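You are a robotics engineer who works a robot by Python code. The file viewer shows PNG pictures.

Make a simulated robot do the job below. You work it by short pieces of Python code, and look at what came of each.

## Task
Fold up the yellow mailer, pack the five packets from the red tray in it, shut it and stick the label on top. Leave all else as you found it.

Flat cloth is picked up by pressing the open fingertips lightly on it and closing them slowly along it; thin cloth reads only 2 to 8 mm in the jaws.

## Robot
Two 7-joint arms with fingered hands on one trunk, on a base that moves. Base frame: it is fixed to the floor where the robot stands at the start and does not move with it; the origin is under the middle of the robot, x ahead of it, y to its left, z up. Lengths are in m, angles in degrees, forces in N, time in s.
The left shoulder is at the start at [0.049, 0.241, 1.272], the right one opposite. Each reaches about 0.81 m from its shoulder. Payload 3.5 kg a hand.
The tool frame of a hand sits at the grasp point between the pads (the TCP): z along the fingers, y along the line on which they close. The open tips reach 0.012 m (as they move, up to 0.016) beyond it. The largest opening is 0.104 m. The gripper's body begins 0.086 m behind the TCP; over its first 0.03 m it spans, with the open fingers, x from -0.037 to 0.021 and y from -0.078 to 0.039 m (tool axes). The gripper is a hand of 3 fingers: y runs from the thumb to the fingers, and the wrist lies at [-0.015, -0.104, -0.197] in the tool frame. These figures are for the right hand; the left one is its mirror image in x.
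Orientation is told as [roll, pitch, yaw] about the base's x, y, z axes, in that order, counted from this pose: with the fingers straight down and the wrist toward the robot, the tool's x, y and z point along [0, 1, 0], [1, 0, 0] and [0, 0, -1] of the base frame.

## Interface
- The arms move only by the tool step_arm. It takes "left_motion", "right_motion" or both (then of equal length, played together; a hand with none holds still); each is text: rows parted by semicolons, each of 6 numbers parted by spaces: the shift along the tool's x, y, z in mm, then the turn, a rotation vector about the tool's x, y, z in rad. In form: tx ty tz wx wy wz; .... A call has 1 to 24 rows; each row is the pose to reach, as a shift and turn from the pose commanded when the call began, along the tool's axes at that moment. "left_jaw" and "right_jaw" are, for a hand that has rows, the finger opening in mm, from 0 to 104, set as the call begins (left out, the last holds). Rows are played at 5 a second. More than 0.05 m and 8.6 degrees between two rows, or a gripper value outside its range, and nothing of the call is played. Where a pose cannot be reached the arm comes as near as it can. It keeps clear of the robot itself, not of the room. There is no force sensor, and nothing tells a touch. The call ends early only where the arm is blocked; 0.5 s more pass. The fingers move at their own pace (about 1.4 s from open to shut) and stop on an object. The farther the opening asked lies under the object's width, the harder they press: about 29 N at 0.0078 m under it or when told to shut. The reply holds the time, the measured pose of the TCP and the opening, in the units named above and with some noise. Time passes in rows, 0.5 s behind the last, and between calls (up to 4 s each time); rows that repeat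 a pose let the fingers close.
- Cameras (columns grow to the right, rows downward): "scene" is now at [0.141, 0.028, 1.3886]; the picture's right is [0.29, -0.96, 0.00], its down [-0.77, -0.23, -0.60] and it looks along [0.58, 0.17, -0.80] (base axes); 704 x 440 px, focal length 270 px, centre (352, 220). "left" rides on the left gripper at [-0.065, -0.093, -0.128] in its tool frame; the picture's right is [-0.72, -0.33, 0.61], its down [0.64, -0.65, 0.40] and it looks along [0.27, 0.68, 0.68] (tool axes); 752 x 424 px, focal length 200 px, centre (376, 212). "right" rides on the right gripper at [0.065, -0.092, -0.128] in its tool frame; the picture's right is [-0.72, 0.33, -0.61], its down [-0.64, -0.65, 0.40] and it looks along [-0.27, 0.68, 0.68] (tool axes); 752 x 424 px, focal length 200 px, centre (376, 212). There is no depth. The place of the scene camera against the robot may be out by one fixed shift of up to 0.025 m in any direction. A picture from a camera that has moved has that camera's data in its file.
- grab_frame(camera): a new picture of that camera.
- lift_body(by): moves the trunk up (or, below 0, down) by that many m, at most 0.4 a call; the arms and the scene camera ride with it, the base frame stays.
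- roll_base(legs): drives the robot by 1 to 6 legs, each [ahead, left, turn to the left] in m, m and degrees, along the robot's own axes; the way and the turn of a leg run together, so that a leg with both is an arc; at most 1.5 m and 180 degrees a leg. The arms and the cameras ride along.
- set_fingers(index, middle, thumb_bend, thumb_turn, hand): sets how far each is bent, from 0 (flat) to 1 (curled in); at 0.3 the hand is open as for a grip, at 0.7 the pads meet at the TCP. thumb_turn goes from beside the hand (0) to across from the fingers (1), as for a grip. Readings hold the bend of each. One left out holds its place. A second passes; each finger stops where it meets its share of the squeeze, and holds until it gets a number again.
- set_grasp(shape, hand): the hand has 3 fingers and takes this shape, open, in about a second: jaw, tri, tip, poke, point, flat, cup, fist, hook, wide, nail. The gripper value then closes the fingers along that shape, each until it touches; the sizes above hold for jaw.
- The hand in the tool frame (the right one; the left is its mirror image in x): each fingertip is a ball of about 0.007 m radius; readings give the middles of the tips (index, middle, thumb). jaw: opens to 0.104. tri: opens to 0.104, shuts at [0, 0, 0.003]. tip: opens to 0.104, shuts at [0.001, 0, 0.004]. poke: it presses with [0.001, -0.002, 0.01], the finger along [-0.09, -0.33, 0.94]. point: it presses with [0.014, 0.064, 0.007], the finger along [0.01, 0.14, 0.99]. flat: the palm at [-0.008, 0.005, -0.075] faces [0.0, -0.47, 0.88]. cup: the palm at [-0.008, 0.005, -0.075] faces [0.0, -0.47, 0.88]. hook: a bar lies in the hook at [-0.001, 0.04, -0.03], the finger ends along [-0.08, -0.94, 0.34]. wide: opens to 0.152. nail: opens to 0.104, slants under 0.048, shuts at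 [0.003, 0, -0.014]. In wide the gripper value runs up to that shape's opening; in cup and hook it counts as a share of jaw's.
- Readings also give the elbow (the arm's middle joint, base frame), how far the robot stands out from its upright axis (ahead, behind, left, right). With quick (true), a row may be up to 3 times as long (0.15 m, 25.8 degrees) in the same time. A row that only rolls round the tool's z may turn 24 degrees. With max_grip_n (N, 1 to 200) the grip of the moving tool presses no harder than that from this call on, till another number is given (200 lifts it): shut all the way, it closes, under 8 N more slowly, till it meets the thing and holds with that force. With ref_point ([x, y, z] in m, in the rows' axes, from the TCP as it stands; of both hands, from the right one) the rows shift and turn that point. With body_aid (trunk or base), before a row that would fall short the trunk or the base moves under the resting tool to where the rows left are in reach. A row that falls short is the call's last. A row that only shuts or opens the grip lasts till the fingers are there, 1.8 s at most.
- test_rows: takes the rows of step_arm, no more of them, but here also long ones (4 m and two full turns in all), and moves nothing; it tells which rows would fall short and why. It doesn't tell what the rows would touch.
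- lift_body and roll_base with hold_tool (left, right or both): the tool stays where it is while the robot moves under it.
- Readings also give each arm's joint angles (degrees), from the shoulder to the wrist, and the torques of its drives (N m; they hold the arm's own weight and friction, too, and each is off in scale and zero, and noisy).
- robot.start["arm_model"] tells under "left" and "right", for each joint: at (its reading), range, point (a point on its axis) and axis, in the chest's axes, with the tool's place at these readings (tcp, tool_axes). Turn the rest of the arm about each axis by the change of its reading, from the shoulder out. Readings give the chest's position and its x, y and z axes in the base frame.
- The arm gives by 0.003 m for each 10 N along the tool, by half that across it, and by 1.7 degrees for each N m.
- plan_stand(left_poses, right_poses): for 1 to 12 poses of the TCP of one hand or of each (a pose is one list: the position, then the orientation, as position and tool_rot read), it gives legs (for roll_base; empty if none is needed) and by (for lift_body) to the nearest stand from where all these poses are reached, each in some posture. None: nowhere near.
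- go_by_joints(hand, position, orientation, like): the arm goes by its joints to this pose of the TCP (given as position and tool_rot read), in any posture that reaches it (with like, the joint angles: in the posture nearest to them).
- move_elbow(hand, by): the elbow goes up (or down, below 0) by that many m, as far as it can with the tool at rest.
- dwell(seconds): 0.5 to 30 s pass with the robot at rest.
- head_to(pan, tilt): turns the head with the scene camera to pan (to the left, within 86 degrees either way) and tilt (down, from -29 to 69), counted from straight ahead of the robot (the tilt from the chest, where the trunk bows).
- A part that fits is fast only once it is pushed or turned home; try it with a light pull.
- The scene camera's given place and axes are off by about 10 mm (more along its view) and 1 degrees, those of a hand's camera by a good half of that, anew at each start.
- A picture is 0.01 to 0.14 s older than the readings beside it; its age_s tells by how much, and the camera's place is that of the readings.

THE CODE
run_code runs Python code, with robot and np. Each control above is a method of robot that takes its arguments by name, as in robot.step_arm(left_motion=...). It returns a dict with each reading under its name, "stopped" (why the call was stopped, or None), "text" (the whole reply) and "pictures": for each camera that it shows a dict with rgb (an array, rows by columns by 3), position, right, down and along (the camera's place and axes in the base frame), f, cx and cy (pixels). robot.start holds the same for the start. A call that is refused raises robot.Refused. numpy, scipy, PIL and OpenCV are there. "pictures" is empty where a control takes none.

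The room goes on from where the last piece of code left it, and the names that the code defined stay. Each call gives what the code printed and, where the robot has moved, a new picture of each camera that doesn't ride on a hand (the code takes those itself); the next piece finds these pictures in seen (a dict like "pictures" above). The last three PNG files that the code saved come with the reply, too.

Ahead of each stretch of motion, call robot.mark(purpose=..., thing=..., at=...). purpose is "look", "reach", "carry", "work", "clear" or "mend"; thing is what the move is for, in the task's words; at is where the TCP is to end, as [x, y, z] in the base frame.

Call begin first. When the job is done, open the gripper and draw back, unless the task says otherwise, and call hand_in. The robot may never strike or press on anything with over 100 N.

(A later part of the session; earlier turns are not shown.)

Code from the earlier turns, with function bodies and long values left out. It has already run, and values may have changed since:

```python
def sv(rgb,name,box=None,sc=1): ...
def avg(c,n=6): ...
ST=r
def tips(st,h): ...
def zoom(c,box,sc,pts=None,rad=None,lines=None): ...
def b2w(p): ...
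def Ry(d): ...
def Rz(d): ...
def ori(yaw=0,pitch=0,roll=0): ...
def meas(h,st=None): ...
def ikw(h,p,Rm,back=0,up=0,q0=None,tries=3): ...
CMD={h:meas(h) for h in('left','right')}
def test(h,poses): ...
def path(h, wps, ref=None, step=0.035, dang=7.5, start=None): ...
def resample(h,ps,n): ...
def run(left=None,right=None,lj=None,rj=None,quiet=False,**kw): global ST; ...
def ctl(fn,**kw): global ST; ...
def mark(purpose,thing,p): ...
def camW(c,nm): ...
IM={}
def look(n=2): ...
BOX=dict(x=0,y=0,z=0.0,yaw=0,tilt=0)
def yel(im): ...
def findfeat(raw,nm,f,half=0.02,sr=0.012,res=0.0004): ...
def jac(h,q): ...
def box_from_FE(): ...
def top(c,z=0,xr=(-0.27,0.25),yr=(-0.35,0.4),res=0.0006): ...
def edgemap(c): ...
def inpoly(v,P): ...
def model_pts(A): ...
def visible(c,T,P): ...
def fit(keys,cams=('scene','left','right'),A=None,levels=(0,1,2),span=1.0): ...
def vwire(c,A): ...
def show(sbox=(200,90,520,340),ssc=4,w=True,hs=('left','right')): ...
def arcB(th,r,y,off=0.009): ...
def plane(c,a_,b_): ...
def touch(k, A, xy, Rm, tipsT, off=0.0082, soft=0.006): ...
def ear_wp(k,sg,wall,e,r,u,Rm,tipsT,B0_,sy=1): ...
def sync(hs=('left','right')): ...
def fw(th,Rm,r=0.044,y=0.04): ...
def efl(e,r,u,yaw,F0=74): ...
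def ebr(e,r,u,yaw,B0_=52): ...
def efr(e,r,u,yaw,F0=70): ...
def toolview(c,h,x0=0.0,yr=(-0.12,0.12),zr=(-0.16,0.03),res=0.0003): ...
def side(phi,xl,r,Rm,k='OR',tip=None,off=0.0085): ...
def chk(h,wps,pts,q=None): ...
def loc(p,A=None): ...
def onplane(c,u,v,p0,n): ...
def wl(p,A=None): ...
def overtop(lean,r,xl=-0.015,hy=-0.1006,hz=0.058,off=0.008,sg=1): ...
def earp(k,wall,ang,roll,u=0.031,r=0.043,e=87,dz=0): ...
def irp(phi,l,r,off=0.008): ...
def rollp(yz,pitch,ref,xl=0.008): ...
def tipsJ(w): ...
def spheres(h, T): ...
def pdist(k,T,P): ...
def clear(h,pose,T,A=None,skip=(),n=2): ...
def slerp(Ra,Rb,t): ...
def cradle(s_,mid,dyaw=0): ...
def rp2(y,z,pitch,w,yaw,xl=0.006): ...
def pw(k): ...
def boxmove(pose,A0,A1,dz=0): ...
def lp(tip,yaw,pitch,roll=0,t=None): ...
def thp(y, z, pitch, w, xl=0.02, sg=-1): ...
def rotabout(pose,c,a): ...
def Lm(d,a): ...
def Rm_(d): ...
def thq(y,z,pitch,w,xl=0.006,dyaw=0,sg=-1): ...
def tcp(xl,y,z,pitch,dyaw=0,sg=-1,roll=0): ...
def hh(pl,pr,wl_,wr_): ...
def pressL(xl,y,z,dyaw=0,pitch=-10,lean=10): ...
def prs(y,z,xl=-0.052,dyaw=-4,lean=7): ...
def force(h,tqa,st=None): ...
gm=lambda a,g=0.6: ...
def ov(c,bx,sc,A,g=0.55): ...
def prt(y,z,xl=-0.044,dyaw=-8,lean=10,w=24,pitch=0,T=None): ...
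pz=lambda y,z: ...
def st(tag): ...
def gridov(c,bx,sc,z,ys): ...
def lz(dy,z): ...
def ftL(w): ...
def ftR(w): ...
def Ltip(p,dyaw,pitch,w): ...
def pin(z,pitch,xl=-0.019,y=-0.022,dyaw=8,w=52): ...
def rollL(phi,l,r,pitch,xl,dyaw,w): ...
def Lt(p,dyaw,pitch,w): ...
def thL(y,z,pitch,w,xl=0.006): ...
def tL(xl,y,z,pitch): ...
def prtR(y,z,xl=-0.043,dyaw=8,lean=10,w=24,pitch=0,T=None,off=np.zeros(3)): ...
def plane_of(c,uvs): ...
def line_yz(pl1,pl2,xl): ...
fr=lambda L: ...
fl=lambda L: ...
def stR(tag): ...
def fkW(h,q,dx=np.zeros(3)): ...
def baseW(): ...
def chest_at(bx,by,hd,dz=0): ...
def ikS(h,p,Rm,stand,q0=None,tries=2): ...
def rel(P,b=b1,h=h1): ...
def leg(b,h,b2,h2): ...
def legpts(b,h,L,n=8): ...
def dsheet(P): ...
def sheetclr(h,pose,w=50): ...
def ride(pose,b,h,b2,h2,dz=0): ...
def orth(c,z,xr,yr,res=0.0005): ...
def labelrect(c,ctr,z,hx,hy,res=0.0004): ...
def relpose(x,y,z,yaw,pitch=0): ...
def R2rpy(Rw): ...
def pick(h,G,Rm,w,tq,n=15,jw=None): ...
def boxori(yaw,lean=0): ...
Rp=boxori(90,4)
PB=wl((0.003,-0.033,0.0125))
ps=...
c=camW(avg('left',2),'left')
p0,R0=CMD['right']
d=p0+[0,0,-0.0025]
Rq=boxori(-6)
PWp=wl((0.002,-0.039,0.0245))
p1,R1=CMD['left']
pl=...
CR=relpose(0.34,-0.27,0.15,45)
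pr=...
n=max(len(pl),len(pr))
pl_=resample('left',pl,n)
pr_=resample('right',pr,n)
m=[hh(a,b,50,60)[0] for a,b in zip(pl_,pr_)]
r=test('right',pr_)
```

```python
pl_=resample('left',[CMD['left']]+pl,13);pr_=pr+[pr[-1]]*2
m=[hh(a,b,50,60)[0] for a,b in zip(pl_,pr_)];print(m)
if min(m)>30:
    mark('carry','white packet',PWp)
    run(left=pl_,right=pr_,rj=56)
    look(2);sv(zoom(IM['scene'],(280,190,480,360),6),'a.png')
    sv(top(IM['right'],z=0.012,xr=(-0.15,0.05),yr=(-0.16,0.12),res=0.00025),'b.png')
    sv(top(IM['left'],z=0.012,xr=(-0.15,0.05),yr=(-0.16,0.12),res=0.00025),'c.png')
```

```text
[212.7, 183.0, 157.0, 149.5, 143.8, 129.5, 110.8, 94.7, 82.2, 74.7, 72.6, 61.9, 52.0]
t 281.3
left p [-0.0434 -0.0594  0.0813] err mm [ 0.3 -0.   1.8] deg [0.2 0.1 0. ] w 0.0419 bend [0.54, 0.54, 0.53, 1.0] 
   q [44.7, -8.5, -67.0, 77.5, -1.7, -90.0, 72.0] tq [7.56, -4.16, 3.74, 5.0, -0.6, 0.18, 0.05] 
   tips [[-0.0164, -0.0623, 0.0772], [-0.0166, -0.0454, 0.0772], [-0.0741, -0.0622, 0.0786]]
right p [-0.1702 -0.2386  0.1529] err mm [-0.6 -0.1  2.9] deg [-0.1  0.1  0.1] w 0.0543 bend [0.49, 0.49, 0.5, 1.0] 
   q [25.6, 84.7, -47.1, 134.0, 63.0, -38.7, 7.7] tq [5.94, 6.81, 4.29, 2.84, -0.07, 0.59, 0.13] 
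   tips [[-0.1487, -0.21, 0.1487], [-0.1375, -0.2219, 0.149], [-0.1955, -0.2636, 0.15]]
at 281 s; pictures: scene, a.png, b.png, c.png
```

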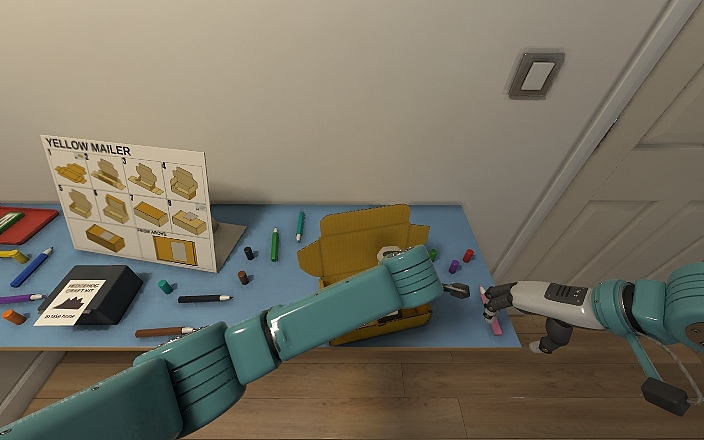

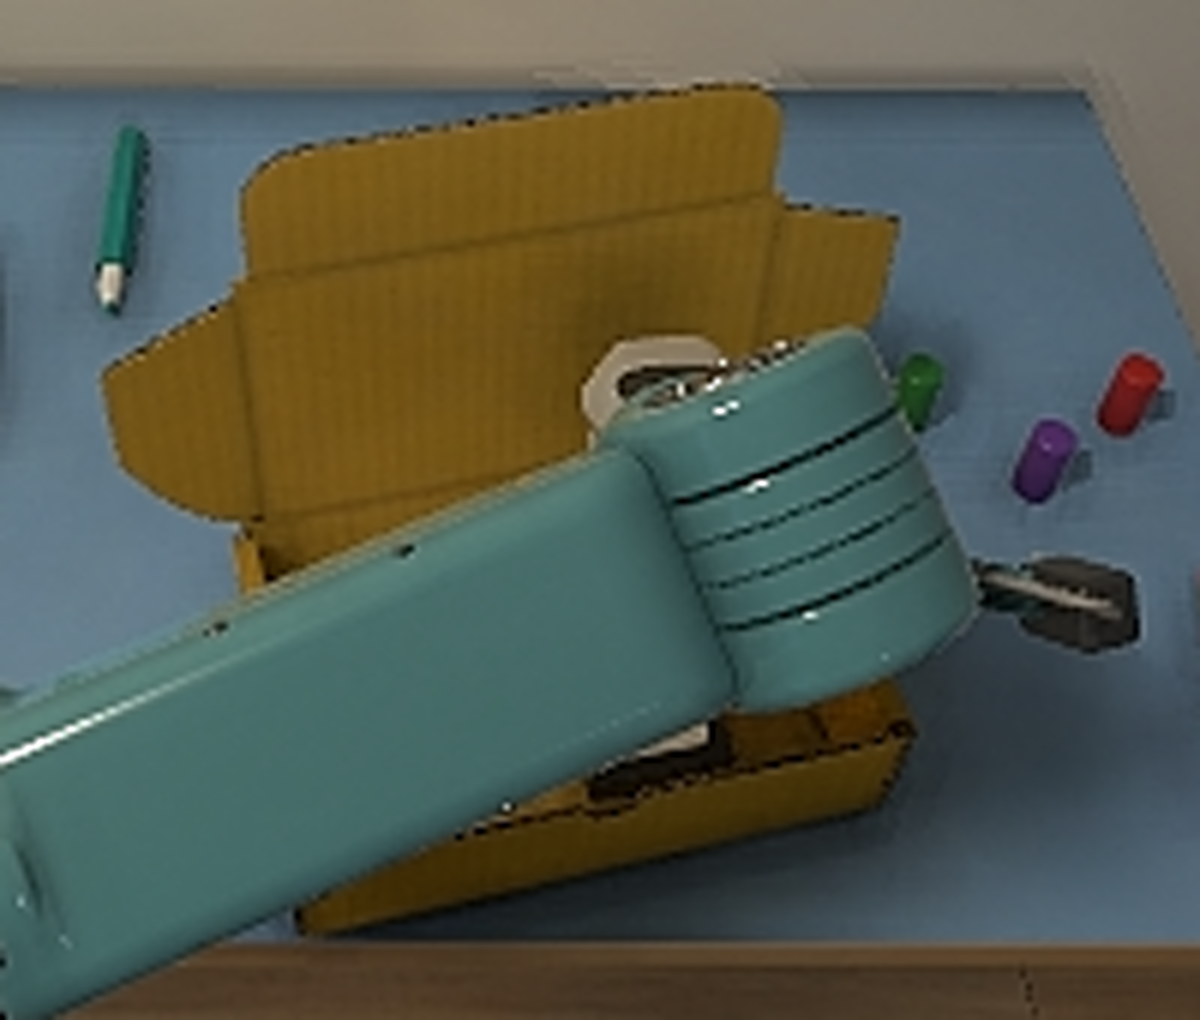

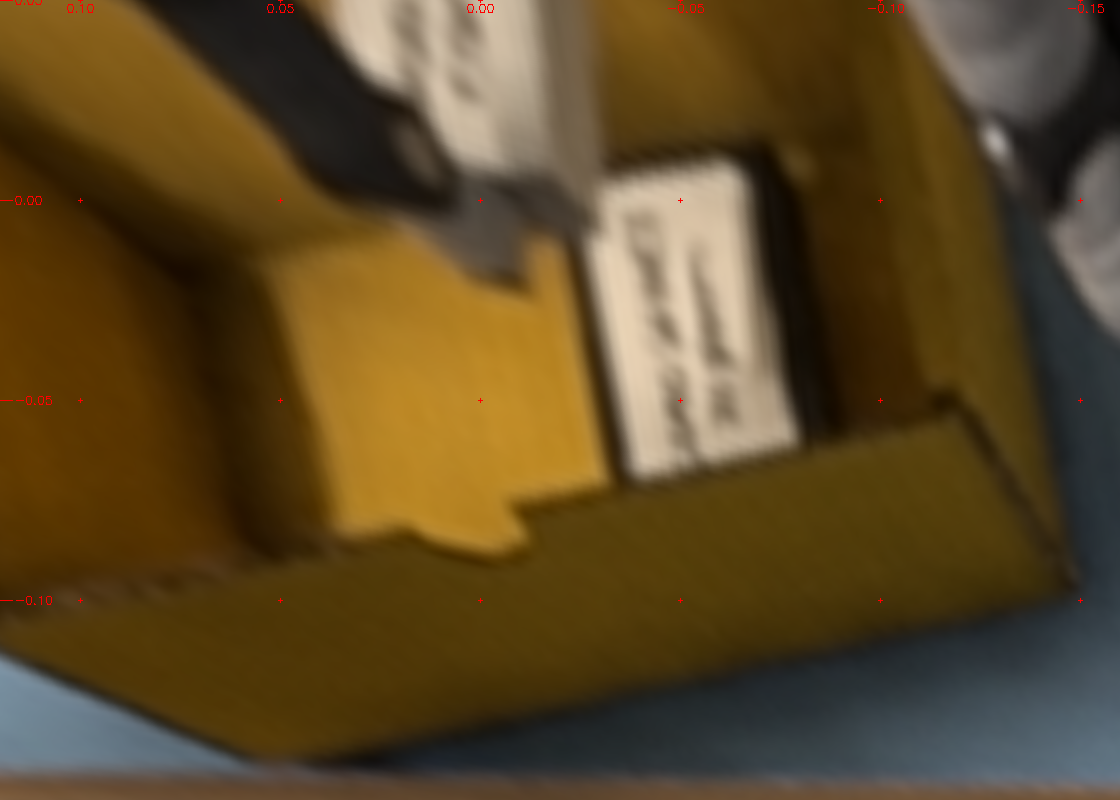

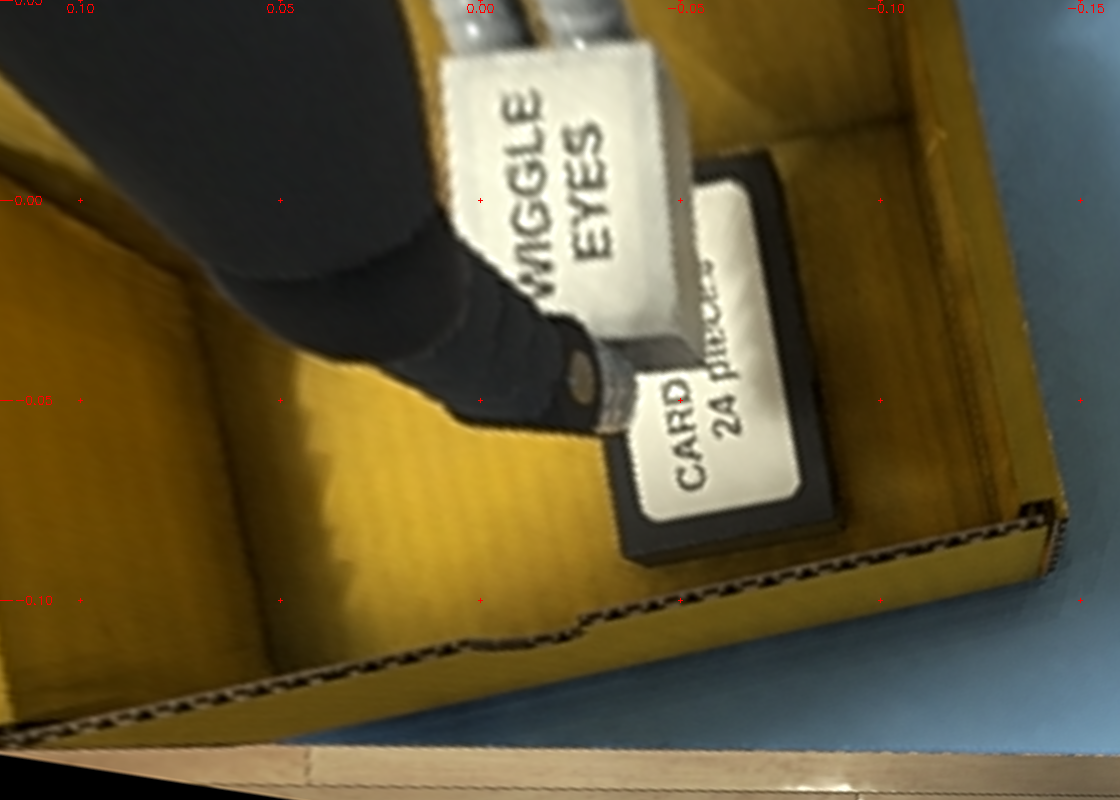

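```python
PWp=wl((0.002,-0.039,0.0232))
tqL=np.array(ST['left_joint torques'])
run(left=path('left',[(PWp+[0,0,0.012],Rq,0.018),(PWp,Rq,0.006)]),quiet=True);print(meas('left')[0].round(4),force('left',tqL))
CL=relpose(0.385,0.19,0.15,-5);CR=relpose(0.375,-0.16,0.15,42)
mark('clear','white packet',CL[0])
run(left=[CMD['left']]*2,lj=60,quiet=True)
pl=path('left',[(PWp+[0,0,0.02],Rq,0.02),(PWp+[-0.003,0.002,0.065],Rq,0.025),(PWp+[-0.04,0.07,0.11],slerp(Rq,CL[1],0.3)),CL],step=0.04)
pr=[CMD['right']]*6+path('right',[CR],step=0.02);pr=resample('right',pr,len(pl))
print([hh(a,b,60,56)[0] for a,b in zip(pl,pr)],min(clear('left',a,tipsJ(60),skip=('base',))[0] for a in pl))
run(left=pl,right=pr,lj=54)
look(2);sv(zoom(IM['scene'],(280,190,480,360),6),'a.png')
```

```text
[-0.0381 -0.0602  0.0279] [ 3.8 -1.3 -8.3]
[51.3, 52.4, 55.1, 77.7, 102.3, 128.5, 148.8, 169.8, 191.5, 213.5, 235.8, 258.3] (13.4, 'mid', 'lid')
t 287.5
left p [-0.1194  0.2195  0.151 ] err mm [-0.4 -1.5  1. ] deg [-0.  -0.3  0.1] w 0.0535 bend [0.49, 0.49, 0.5, 1.0] 
   q [56.9, 57.6, -79.1, 137.4, 25.0, -79.6, 76.0] tq [6.2, 2.41, 5.96, 2.43, -0.5, 0.1, 0.04] 
   tips [[-0.0866, 0.21, 0.1471], [-0.0851, 0.2274, 0.147], [-0.1545, 0.2227, 0.1474]]
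right p [-0.1335 -0.1303  0.1492] err mm [-0.2 -1.4 -0.8] deg [0.2 0.1 0.2] w 0.0543 bend [0.49, 0.49, 0.5, 1.0] 
   q [34.3, 55.3, -49.5, 132.7, 45.0, -65.5, 22.7] tq [7.37, 4.28, 4.03, 4.06, -0.22, 0.76, 0.13] 
   tips [[-0.1106, -0.1028, 0.1451], [-0.0999, -0.1153, 0.1454], [-0.1599, -0.154, 0.1462]]
at 288 s; pictures: scene, a.png
```

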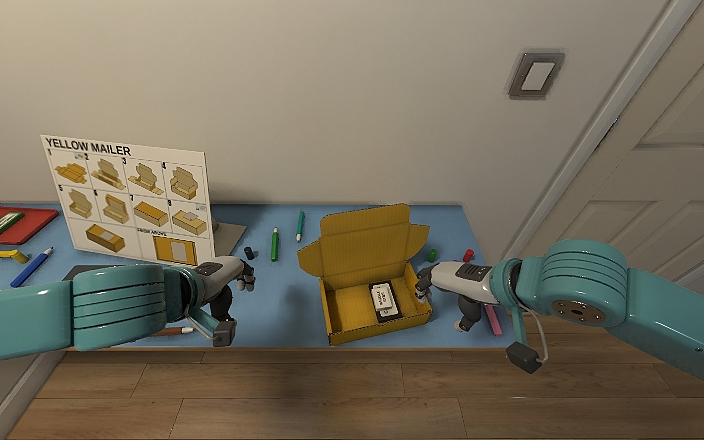

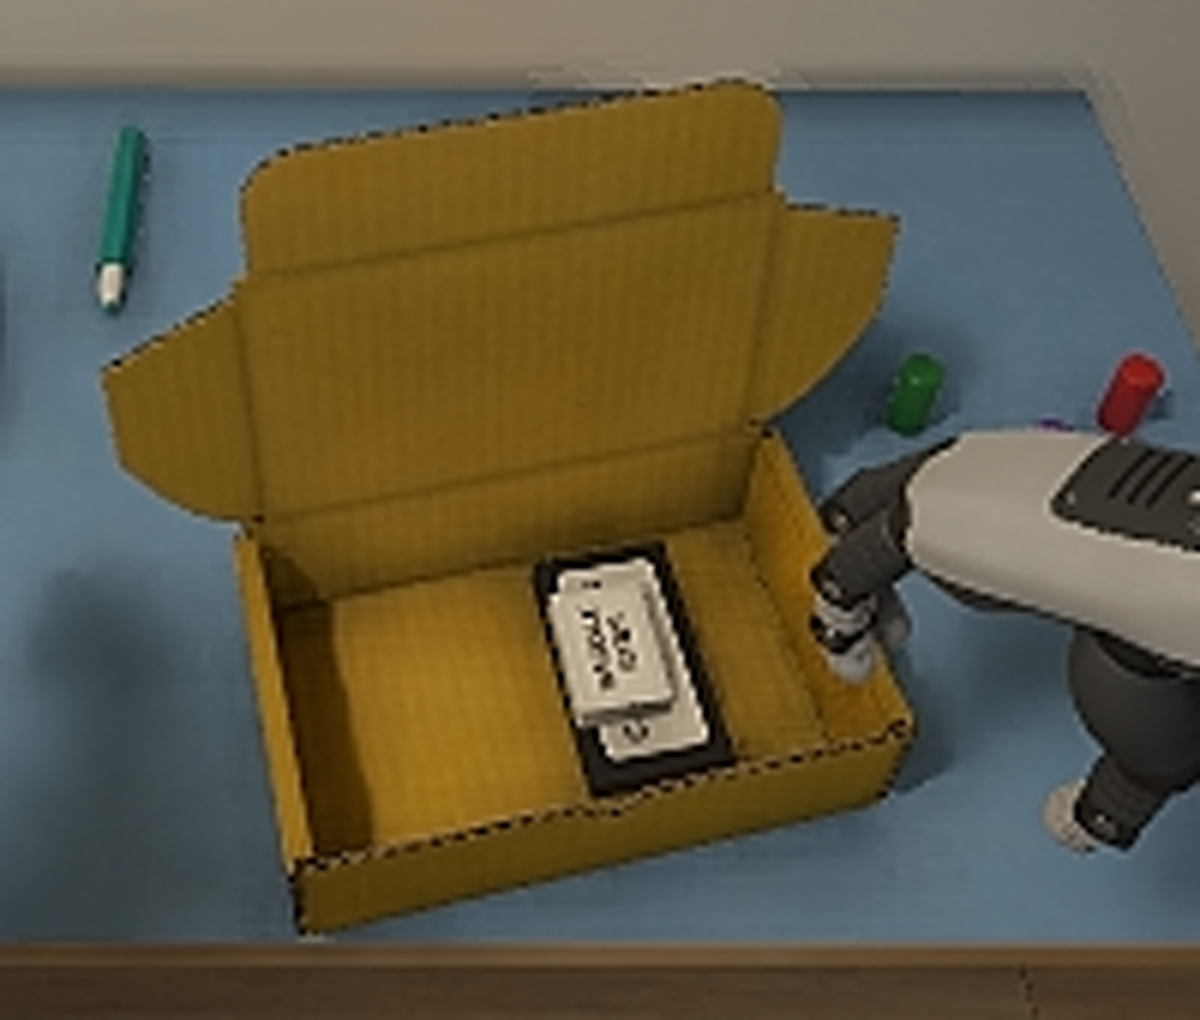

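```python
def plan_drive(wps,chk=True):
    b,h=baseW();Ls=[];b_,h_=b,h;worst=[]
    for (x,y,hd) in wps:
        Lg=leg(b_,h_,(x,y),hd);Ls.append(Lg)
        for bb,hh_ in legpts(b_,h_,Lg,10):
            a=ride(CMD['right'],b,h,bb,hh_);l=ride(CMD['left'],b,h,bb,hh_)
            worst.append((min(sheetclr('right',a),sheetclr('left',l)),min(clear('right',a,tipsJ(70),n=1)[0][0],clear('left',l,tipsJ(70),n=1)[0][0])/1000,np.linalg.norm(bb-[-0.423,0.995])-0.24,-0.141-bb[0]))
        b_,h_=np.array((x,y)),hd
    print(Ls,'sheet, box, stool, desk:',np.min(worst,0).round(3));return Ls,np.min(worst,0)
Gg=np.array([0.2120,1.0445,0.0125]);Rg=Ry(-4)@ori(85.7)
print(ikS('right',Gg,Rg,(-0.352,0.70,47,0))[:2])
Ls,w=plan_drive([(-0.52,0.40,10),(-0.352,0.698,47)])
if w[0]>0.05 and w[1]>0.04 and w[2]>0.05:
    mark('reach','green packet',Gg)
    ctl('roll_base',legs=Ls);sync();print(baseW(),ST['t'])
    look(2)
    sv(top(IM['scene'],z=0.015,xr=(0.10,0.36),yr=(0.90,1.32),res=0.0004),'a.png')
```

```text
(np.float64(0.0018657012541806817), array([ 52.1019,   8.8388, -28.2415,  36.6143,  46.6521, -46.5873,
       -40.2942]))
[[0.0159, 0.3648, 10.7], [0.2949, 0.1849, 37.0]] sheet, box, stool, desk: [0.122 0.059 0.065 0.211]
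(array([-0.366 ,  0.7066]), np.float64(47.800000000000004)) 292.1
at 292 s; pictures: scene, a.png
```

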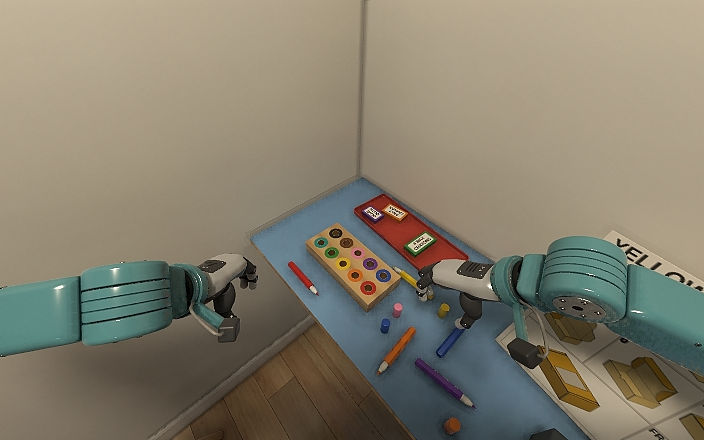

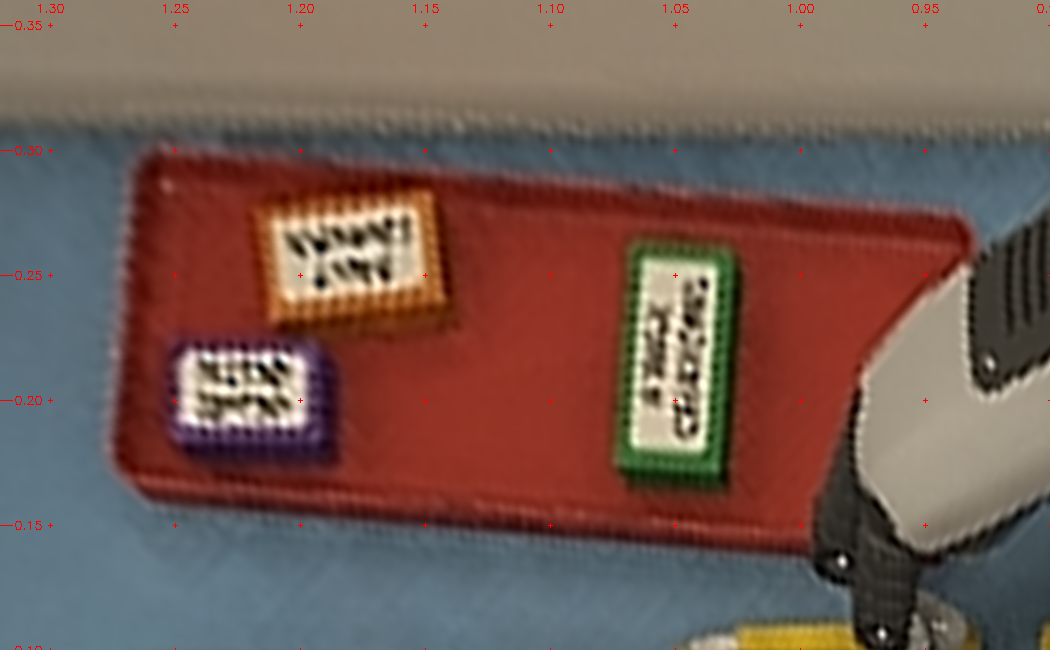

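```python
p0,R0=CMD['right']
ps=path('right',[(Gg+[-0.04,-0.035,0.085],Rg),(Gg+[-0.001,0,0.035],Rg,0.025)],step=0.04)
r=test('right',ps+path('right',[(Gg,Rg)],start=ps[-1]));print(min(sheetclr('right',p) for p in ps))
if 'every row' in r['text']:
    run(right=ps,rj=57,max_grip_n=200)
    tqR=np.array(ST['right_joint torques'])
    c=camW(avg('right',2),'right')
    sv(top(c,z=0.015,xr=(0.12,0.30),yr=(0.96,1.16),res=0.0002),'a.png')
    print(labelrect(c,(0.212,1.045),0.015,0.052,0.028))
```

```text
every row is in reach
right fingertips at the last pose, as now bent (base frame): [[0.511, 1.171, 0.81], [0.527, 1.175, 0.811], [0.533, 1.103, 0.811]]
0.122
t 295.0
right p [0.2129 1.0424 0.0475] err mm [ 1.9 -2.1 -0. ] deg [ 0.1 -0.1 -0. ] w 0.056 bend [0.48, 0.48, 0.49, 1.0] 
   q [56.5, 21.0, -51.6, 48.2, 61.9, -45.5, -26.9] tq [14.82, 1.26, 3.29, 4.39, 0.27, 0.59, 0.05] 
   tips [[0.2105, 1.0781, 0.0433], [0.2273, 1.078, 0.0448], [0.2107, 1.0069, 0.0443]]
(array([0.2098, 1.0415, 0.015 ]), (0.0414, 0.0752, 4.4))
at 295 s; pictures: scene, a.png
```

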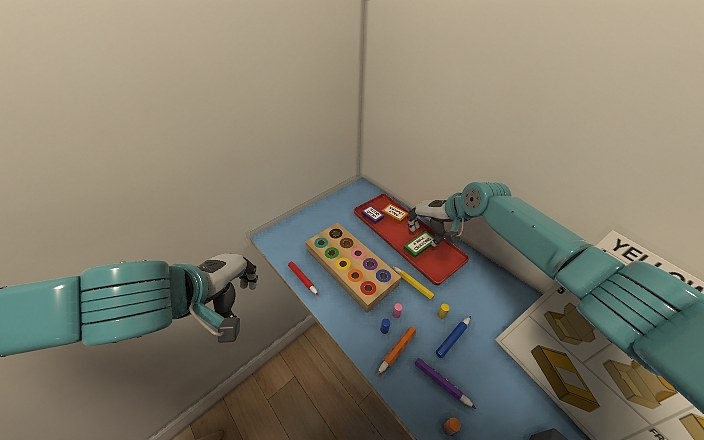

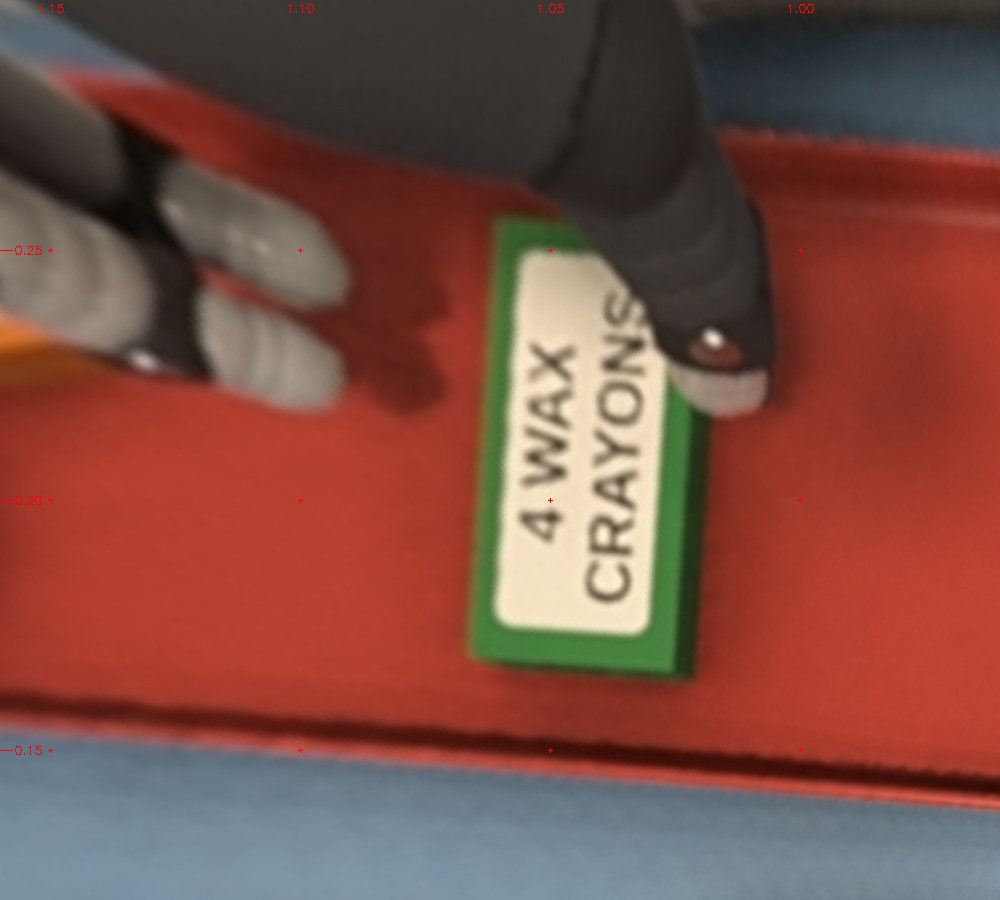

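```python
ok=pick('right',np.array([0.211,1.044,0.0125]),Rg,0.041,tqR)
if ok:
    p0,R0=CMD['right'];CR=relpose(0.375,-0.15,0.15,42)
    mark('carry','green packet',wl((0.003,0.033,0.012)))
    ps=path('right',[(p0+[0,0,0.012],R0,0.006),(p0+[-0.002,0,0.04],R0,0.014),(p0+[-0.03,-0.03,0.085],R0,0.03),CR],step=0.04)
    run(right=ps)
    c=camW(avg('right',2),'right');sv(zoom(c,(230,130,530,390),4),'a.png')
b,h=baseW()
Gp=np.array([0.199,1.217,0.0125]);Go=np.array([0.254,1.175,0.0125])
for h2 in(5,0,-5,-10):
    e,q,pts=ikS('left',Gp,ori(0),(-0.355,0.705,h2,0));print('purple',h2,round(e,1),q.round(0),pts[3].round(2))
for h2 in(-5,-12,-20):
    e,q,pts=ikS('left',Go,Ry(-4)@ori(97),(-0.355,0.705,h2,0),q0=[60,10,-10,40,-30,-60,90]);print('orange',h2,round(e,1),q.round(0),pts[3].round(2))
```

```text
down [0.2139 1.0437 0.014 ] F [-0.2  0.1 -1.5] [[0.2104, 1.0806, 0.0103], [0.2283, 1.0794, 0.0113], [0.2117, 1.0083, 0.0107]]
closed 0.0373 [[0.2096, 1.0662, 0.0109], [0.2263, 1.0661, 0.0117], [0.2108, 1.0109, 0.0114]]
t 300.8
right p [-0.0032  0.8841  0.1493] err mm [-0.2  0.1 -0.7] deg [ 0.1 -0.2  0.1] w 0.0355 bend [0.58, 0.58, 0.55, 1.0] 
   q [35.0, 51.8, -50.3, 132.8, 42.6, -68.4, 24.0] tq [8.55, 3.7, 3.84, 3.66, -0.13, 0.77, 0.07] 
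   tips [[-0.0085, 0.9074, 0.1454], [0.008, 0.9066, 0.1455], [-0.0051, 0.8554, 0.1459]]
purple 5 0.0 [ 47.  31. -11.  34.  51. -46. -35.] [-0.14  1.11  0.29]
purple 0 0.0 [ 37.  36.  -6.  45.  52. -48. -30.] [-0.15  1.12  0.28]
purple -5 0.0 [ 27.  42.   0.  52.  54. -48. -27.] [-0.16  1.12  0.27]
purple -10 0.0 [ 16.  46.   7.  57.  57. -47. -24.] [-0.16  1.13  0.27]
orange -5 11.6 [ 62.  18.   2.  11. -31. -65. 100.] [-0.02  1.    0.33]
orange -12 0.0 [ 51.  25.   3.  27. -23. -73.  96.] [-0.02  1.01  0.3 ]
orange -20 0.0 [ 35.  31.  16.  46. -20. -80.  92.] [-0.03  1.01  0.26]
at 301 s; pictures: scene, a.png
```

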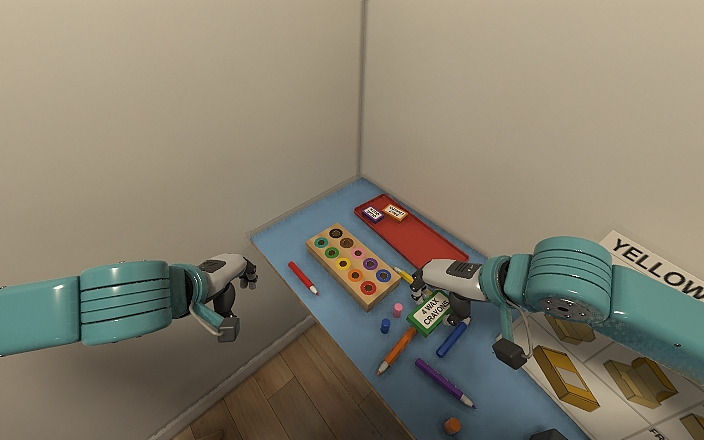

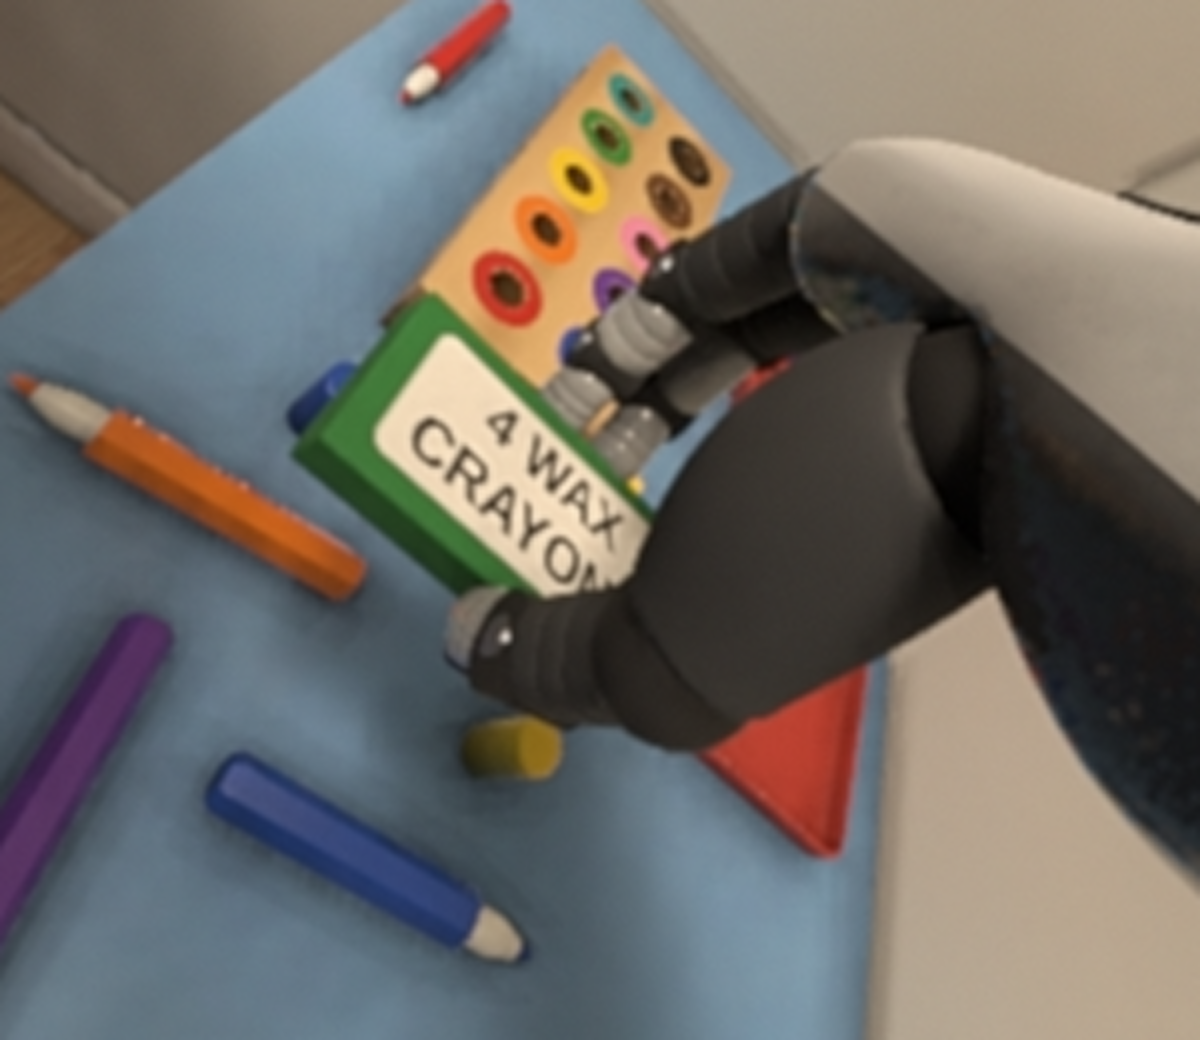

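```python
Gp=np.array([0.2003,1.2245,0.0125]);Rp=ori(0)
Ls,w=plan_drive([(-0.357,0.705,-1)])
if w[0]>0.05:
    mark('reach','purple packet',Gp)
    ctl('roll_base',legs=Ls);sync();print(baseW(),ST['t'],ST['right_gripper_width'],ST['stands out'])
    ps=path('left',[(Gp+[-0.05,-0.06,0.10],Rp),(Gp+[-0.001,0,0.035],Rp,0.025)],step=0.04)
    r=test('left',ps+path('left',[(Gp,Rp)],start=ps[-1]))
    if 'every row' in r['text']:
        run(left=ps,lj=49,max_grip_n=200);print('elbow',b2w(np.array(ST['left_elbow'])))
        tqL=np.array(ST['left_joint torques'])
        c=camW(avg('left',3),'left')
        sv(top(c,z=0.016,xr=(0.14,0.32),yr=(1.11,1.30),res=0.0002),'a.png')
        sv(zoom(c,(250,130,500,370),5),'b.png')
```

```text
[[0.0076, -0.0056, -48.8]] sheet, box, stool, desk: [0.084 0.14  0.054 0.216]
(array([-0.3514,  0.7009]), np.float64(-1.799999999999999)) 303.5 0.0355 [0.455, 0.24, 0.545, 0.536]
every row is in reach
left fingertips at the last pose, as now bent (base frame): [[0.49, 1.311, 0.811], [0.485, 1.327, 0.811], [0.423, 1.296, 0.812]]
t 306.6
left p [0.1971 1.2257 0.0479] err mm [-2.2  1.2  0.4] deg [-0.2 -0.  -0. ] w 0.0485 bend [0.51, 0.51, 0.5, 1.0] 
   q [56.1, 61.4, -75.4, 55.1, 94.8, -27.3, -12.2] tq [7.28, 5.94, 5.96, -0.05, 0.04, 0.46, 0.09] 
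   tips [[0.2291, 1.2195, 0.044], [0.229, 1.2374, 0.0443], [0.165, 1.2259, 0.0461]]
elbow [-0.1508  1.1874  0.3672]
at 307 s; pictures: scene, a.png, b.png
```

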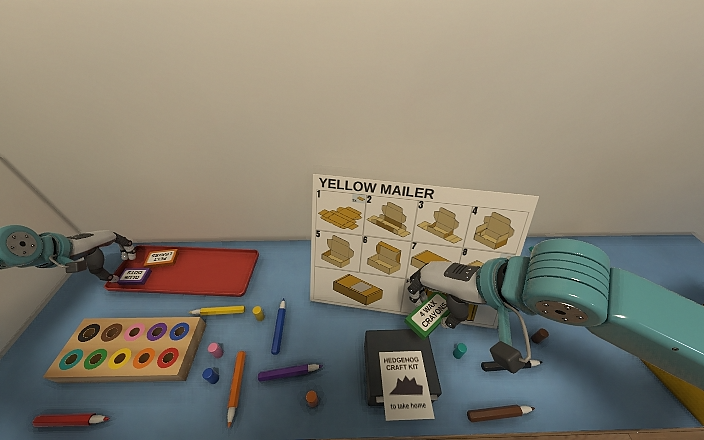

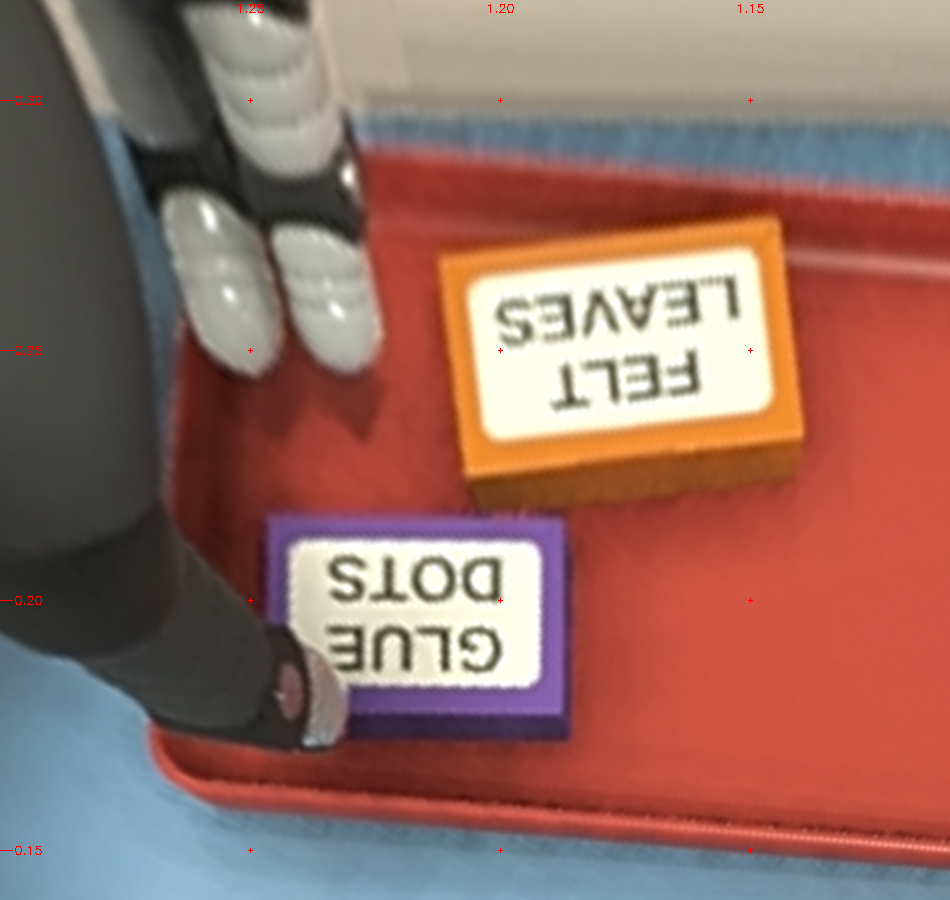

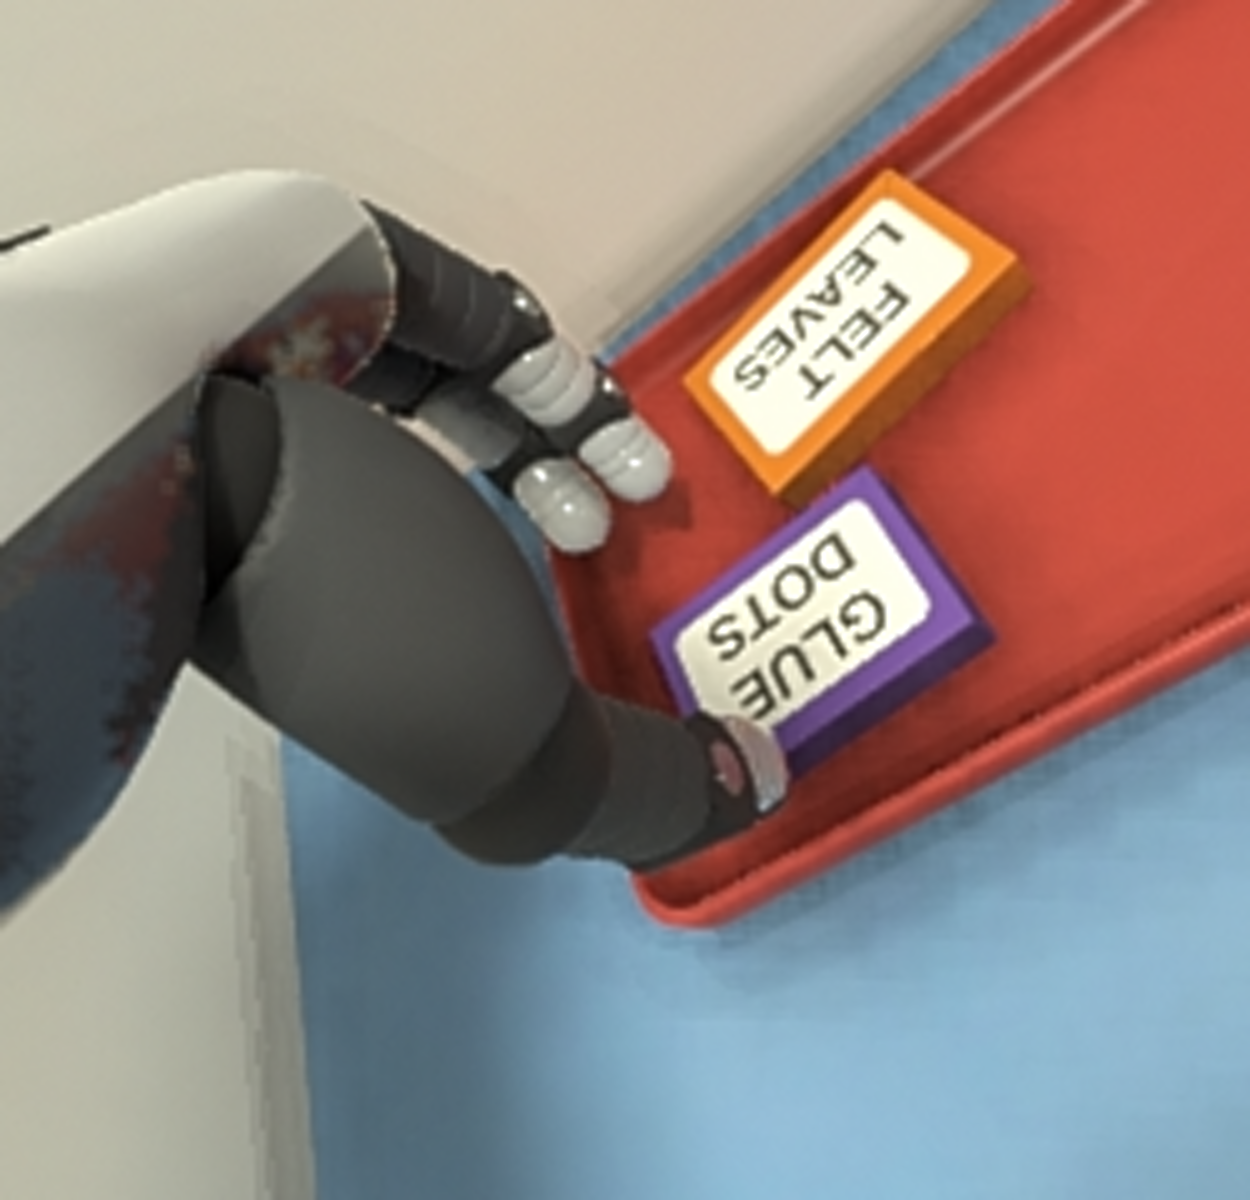

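```python
run(left=path('left',[(np.array([0.2028,1.2238,0.028]),Rp,0.012),(np.array([0.2030,1.2238,0.0185]),Rp,0.005),(np.array([0.2062,1.2238,0.0122]),Rp,0.004)]),quiet=True)
print(meas('left')[0].round(4),force('left',tqL),b2w(tips(ST,'left')).round(4).tolist())
c=camW(avg('left',2),'left');sv(zoom(c,(290,180,490,370),5),'a.png')
if b2w(tips(ST,'left'))[:,2].max()<0.0135:
    run(left=[CMD['left']]*2,lj=0,max_grip_n=13)
    c=camW(avg('left',2),'left');sv(zoom(c,(290,180,490,370),5),'b.png')
```

```text
[0.2051 1.2251 0.0142] [-2.5  0.7 -0. ] [[0.2361, 1.2191, 0.0104], [0.2371, 1.2366, 0.0107], [0.173, 1.2254, 0.0123]]
t 309.4
left p [0.2039 1.2262 0.0138] err mm [-2.3  2.4  1.6] deg [-0.1 -0.2 -0.1] w 0.0375 bend [0.57, 0.57, 0.54, 1.0] 
   q [52.5, 53.8, -70.3, 42.8, 101.6, -26.7, -24.8] tq [6.73, 5.99, 3.62, -0.14, 0.02, 0.11, 0.01] 
   tips [[0.2281, 1.22, 0.0102], [0.2284, 1.2374, 0.0106], [0.1761, 1.2259, 0.0105]]
at 309 s; pictures: scene, a.png, b.png
```

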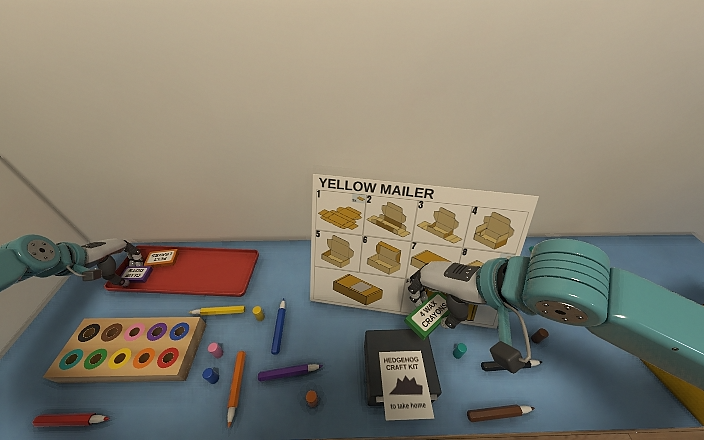

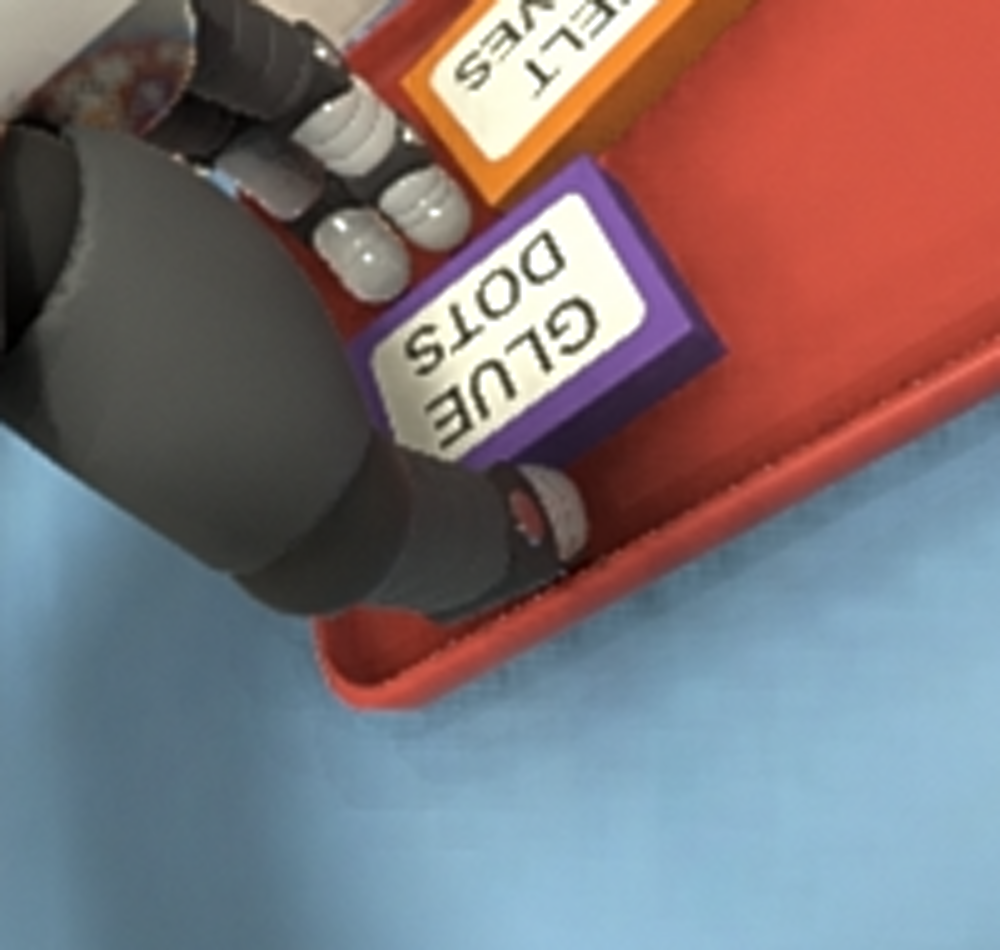

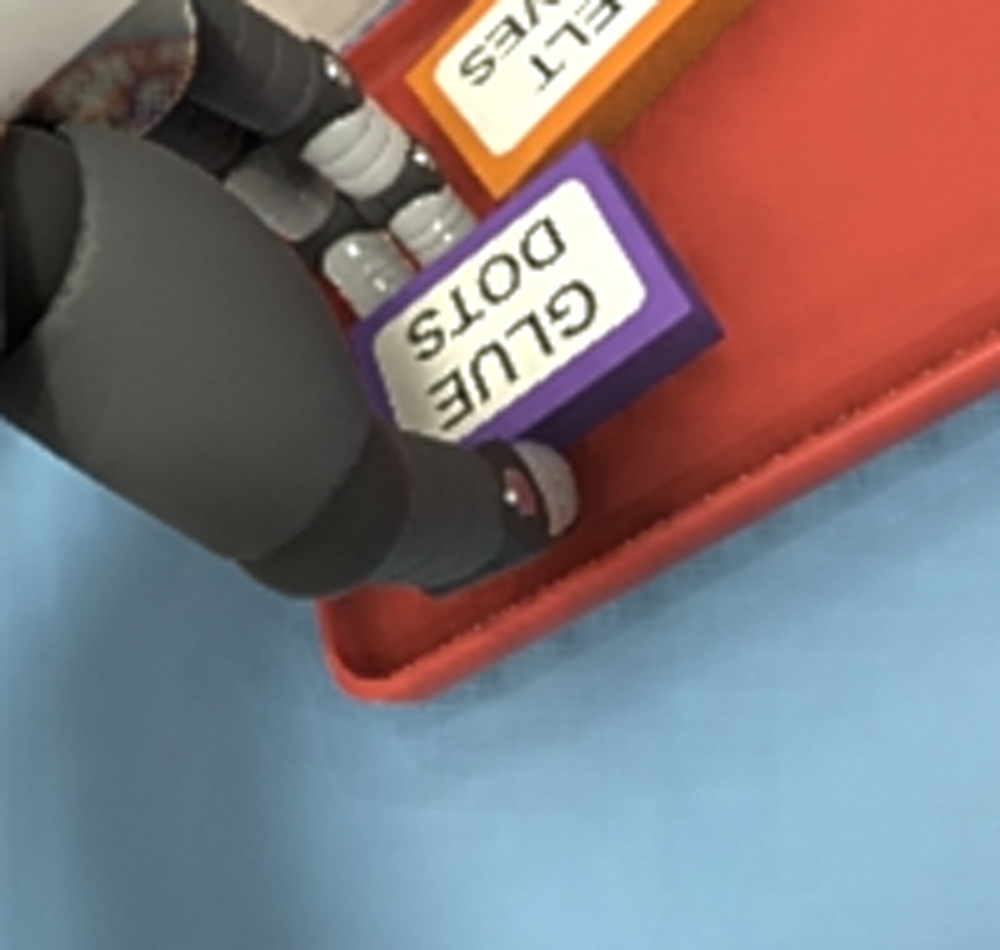

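```python
p0,R0=CMD['left'];CL=relpose(0.385,0.19,0.15,0)
mark('carry','green and purple packets',wl((0.003,0.031,0.012)))
run(left=path('left',[(p0+[-0.001,0,0.012],R0,0.006),(p0+[-0.003,0,0.04],R0,0.014),(p0+[-0.035,-0.04,0.095],R0,0.03),CL],step=0.04))
c=camW(avg('left',1),'left');sv(zoom(c,(290,180,490,370),4),'a.png')
if ST['left_gripper_width']>0.028:
    Ls,w=plan_drive([(-0.51,0.43,0),(-0.50,0.08,0)])
    if w[0]>0.05 and w[1]>0.035:
        ctl('roll_base',legs=Ls);sync();print(baseW(),ST['t'],ST['left_gripper_width'],ST['right_gripper_width'])
        look(2);fit(['x','y','yaw'],span=0.8)
        sv(zoom(IM['left'],(250,0,700,380),3,lines=vwire(IM['left'],BOX)),'b.png');sv(zoom(IM['right'],(230,60,560,390),3,lines=vwire(IM['right'],BOX)),'c.png')
```

```text
t 313.5
left p [0.0378 0.8793 0.152 ] err mm [-1.6  0.6  2. ] deg [-0.1  0.1  0.3] w 0.0343 bend [0.57, 0.57, 0.56, 1.0] 
   q [58.8, 56.3, -80.8, 138.2, 24.8, -84.6, 82.0] tq [5.81, 3.04, 5.88, 2.4, -0.53, 0.16, 0.02] 
   tips [[0.0617, 0.8735, 0.1479], [0.062, 0.8902, 0.1478], [0.0119, 0.8795, 0.1487]]
[[-0.1543, -0.2734, 1.8], [0.01, -0.35, 0.0]] sheet, box, stool, desk: [0.083 0.066 0.063 0.21 ]
(array([-0.4967,  0.0746]), np.float64(0.7000000000000028)) 317.8 0.0343 0.0332
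{'x': -0.0499, 'y': -0.0237, 'z': 0.0, 'yaw': 11.975, 'tilt': 0.0, 'B': 85.15, 'lid': -0.75, 'DL': 11.75, 'DR': -0.45, 'EBL': 90.0, 'EBR': 90.0, 'F': 88.2, 'EFL': 90.0, 'EFR': 90.0, 'OR': 90.0, 'SR': 90.0, 'IR': 90.0, 'OL': 90.0, 'SL': 90.0, 'IL': 90.0}
at 318 s; pictures: scene, a.png, b.png, c.png
```

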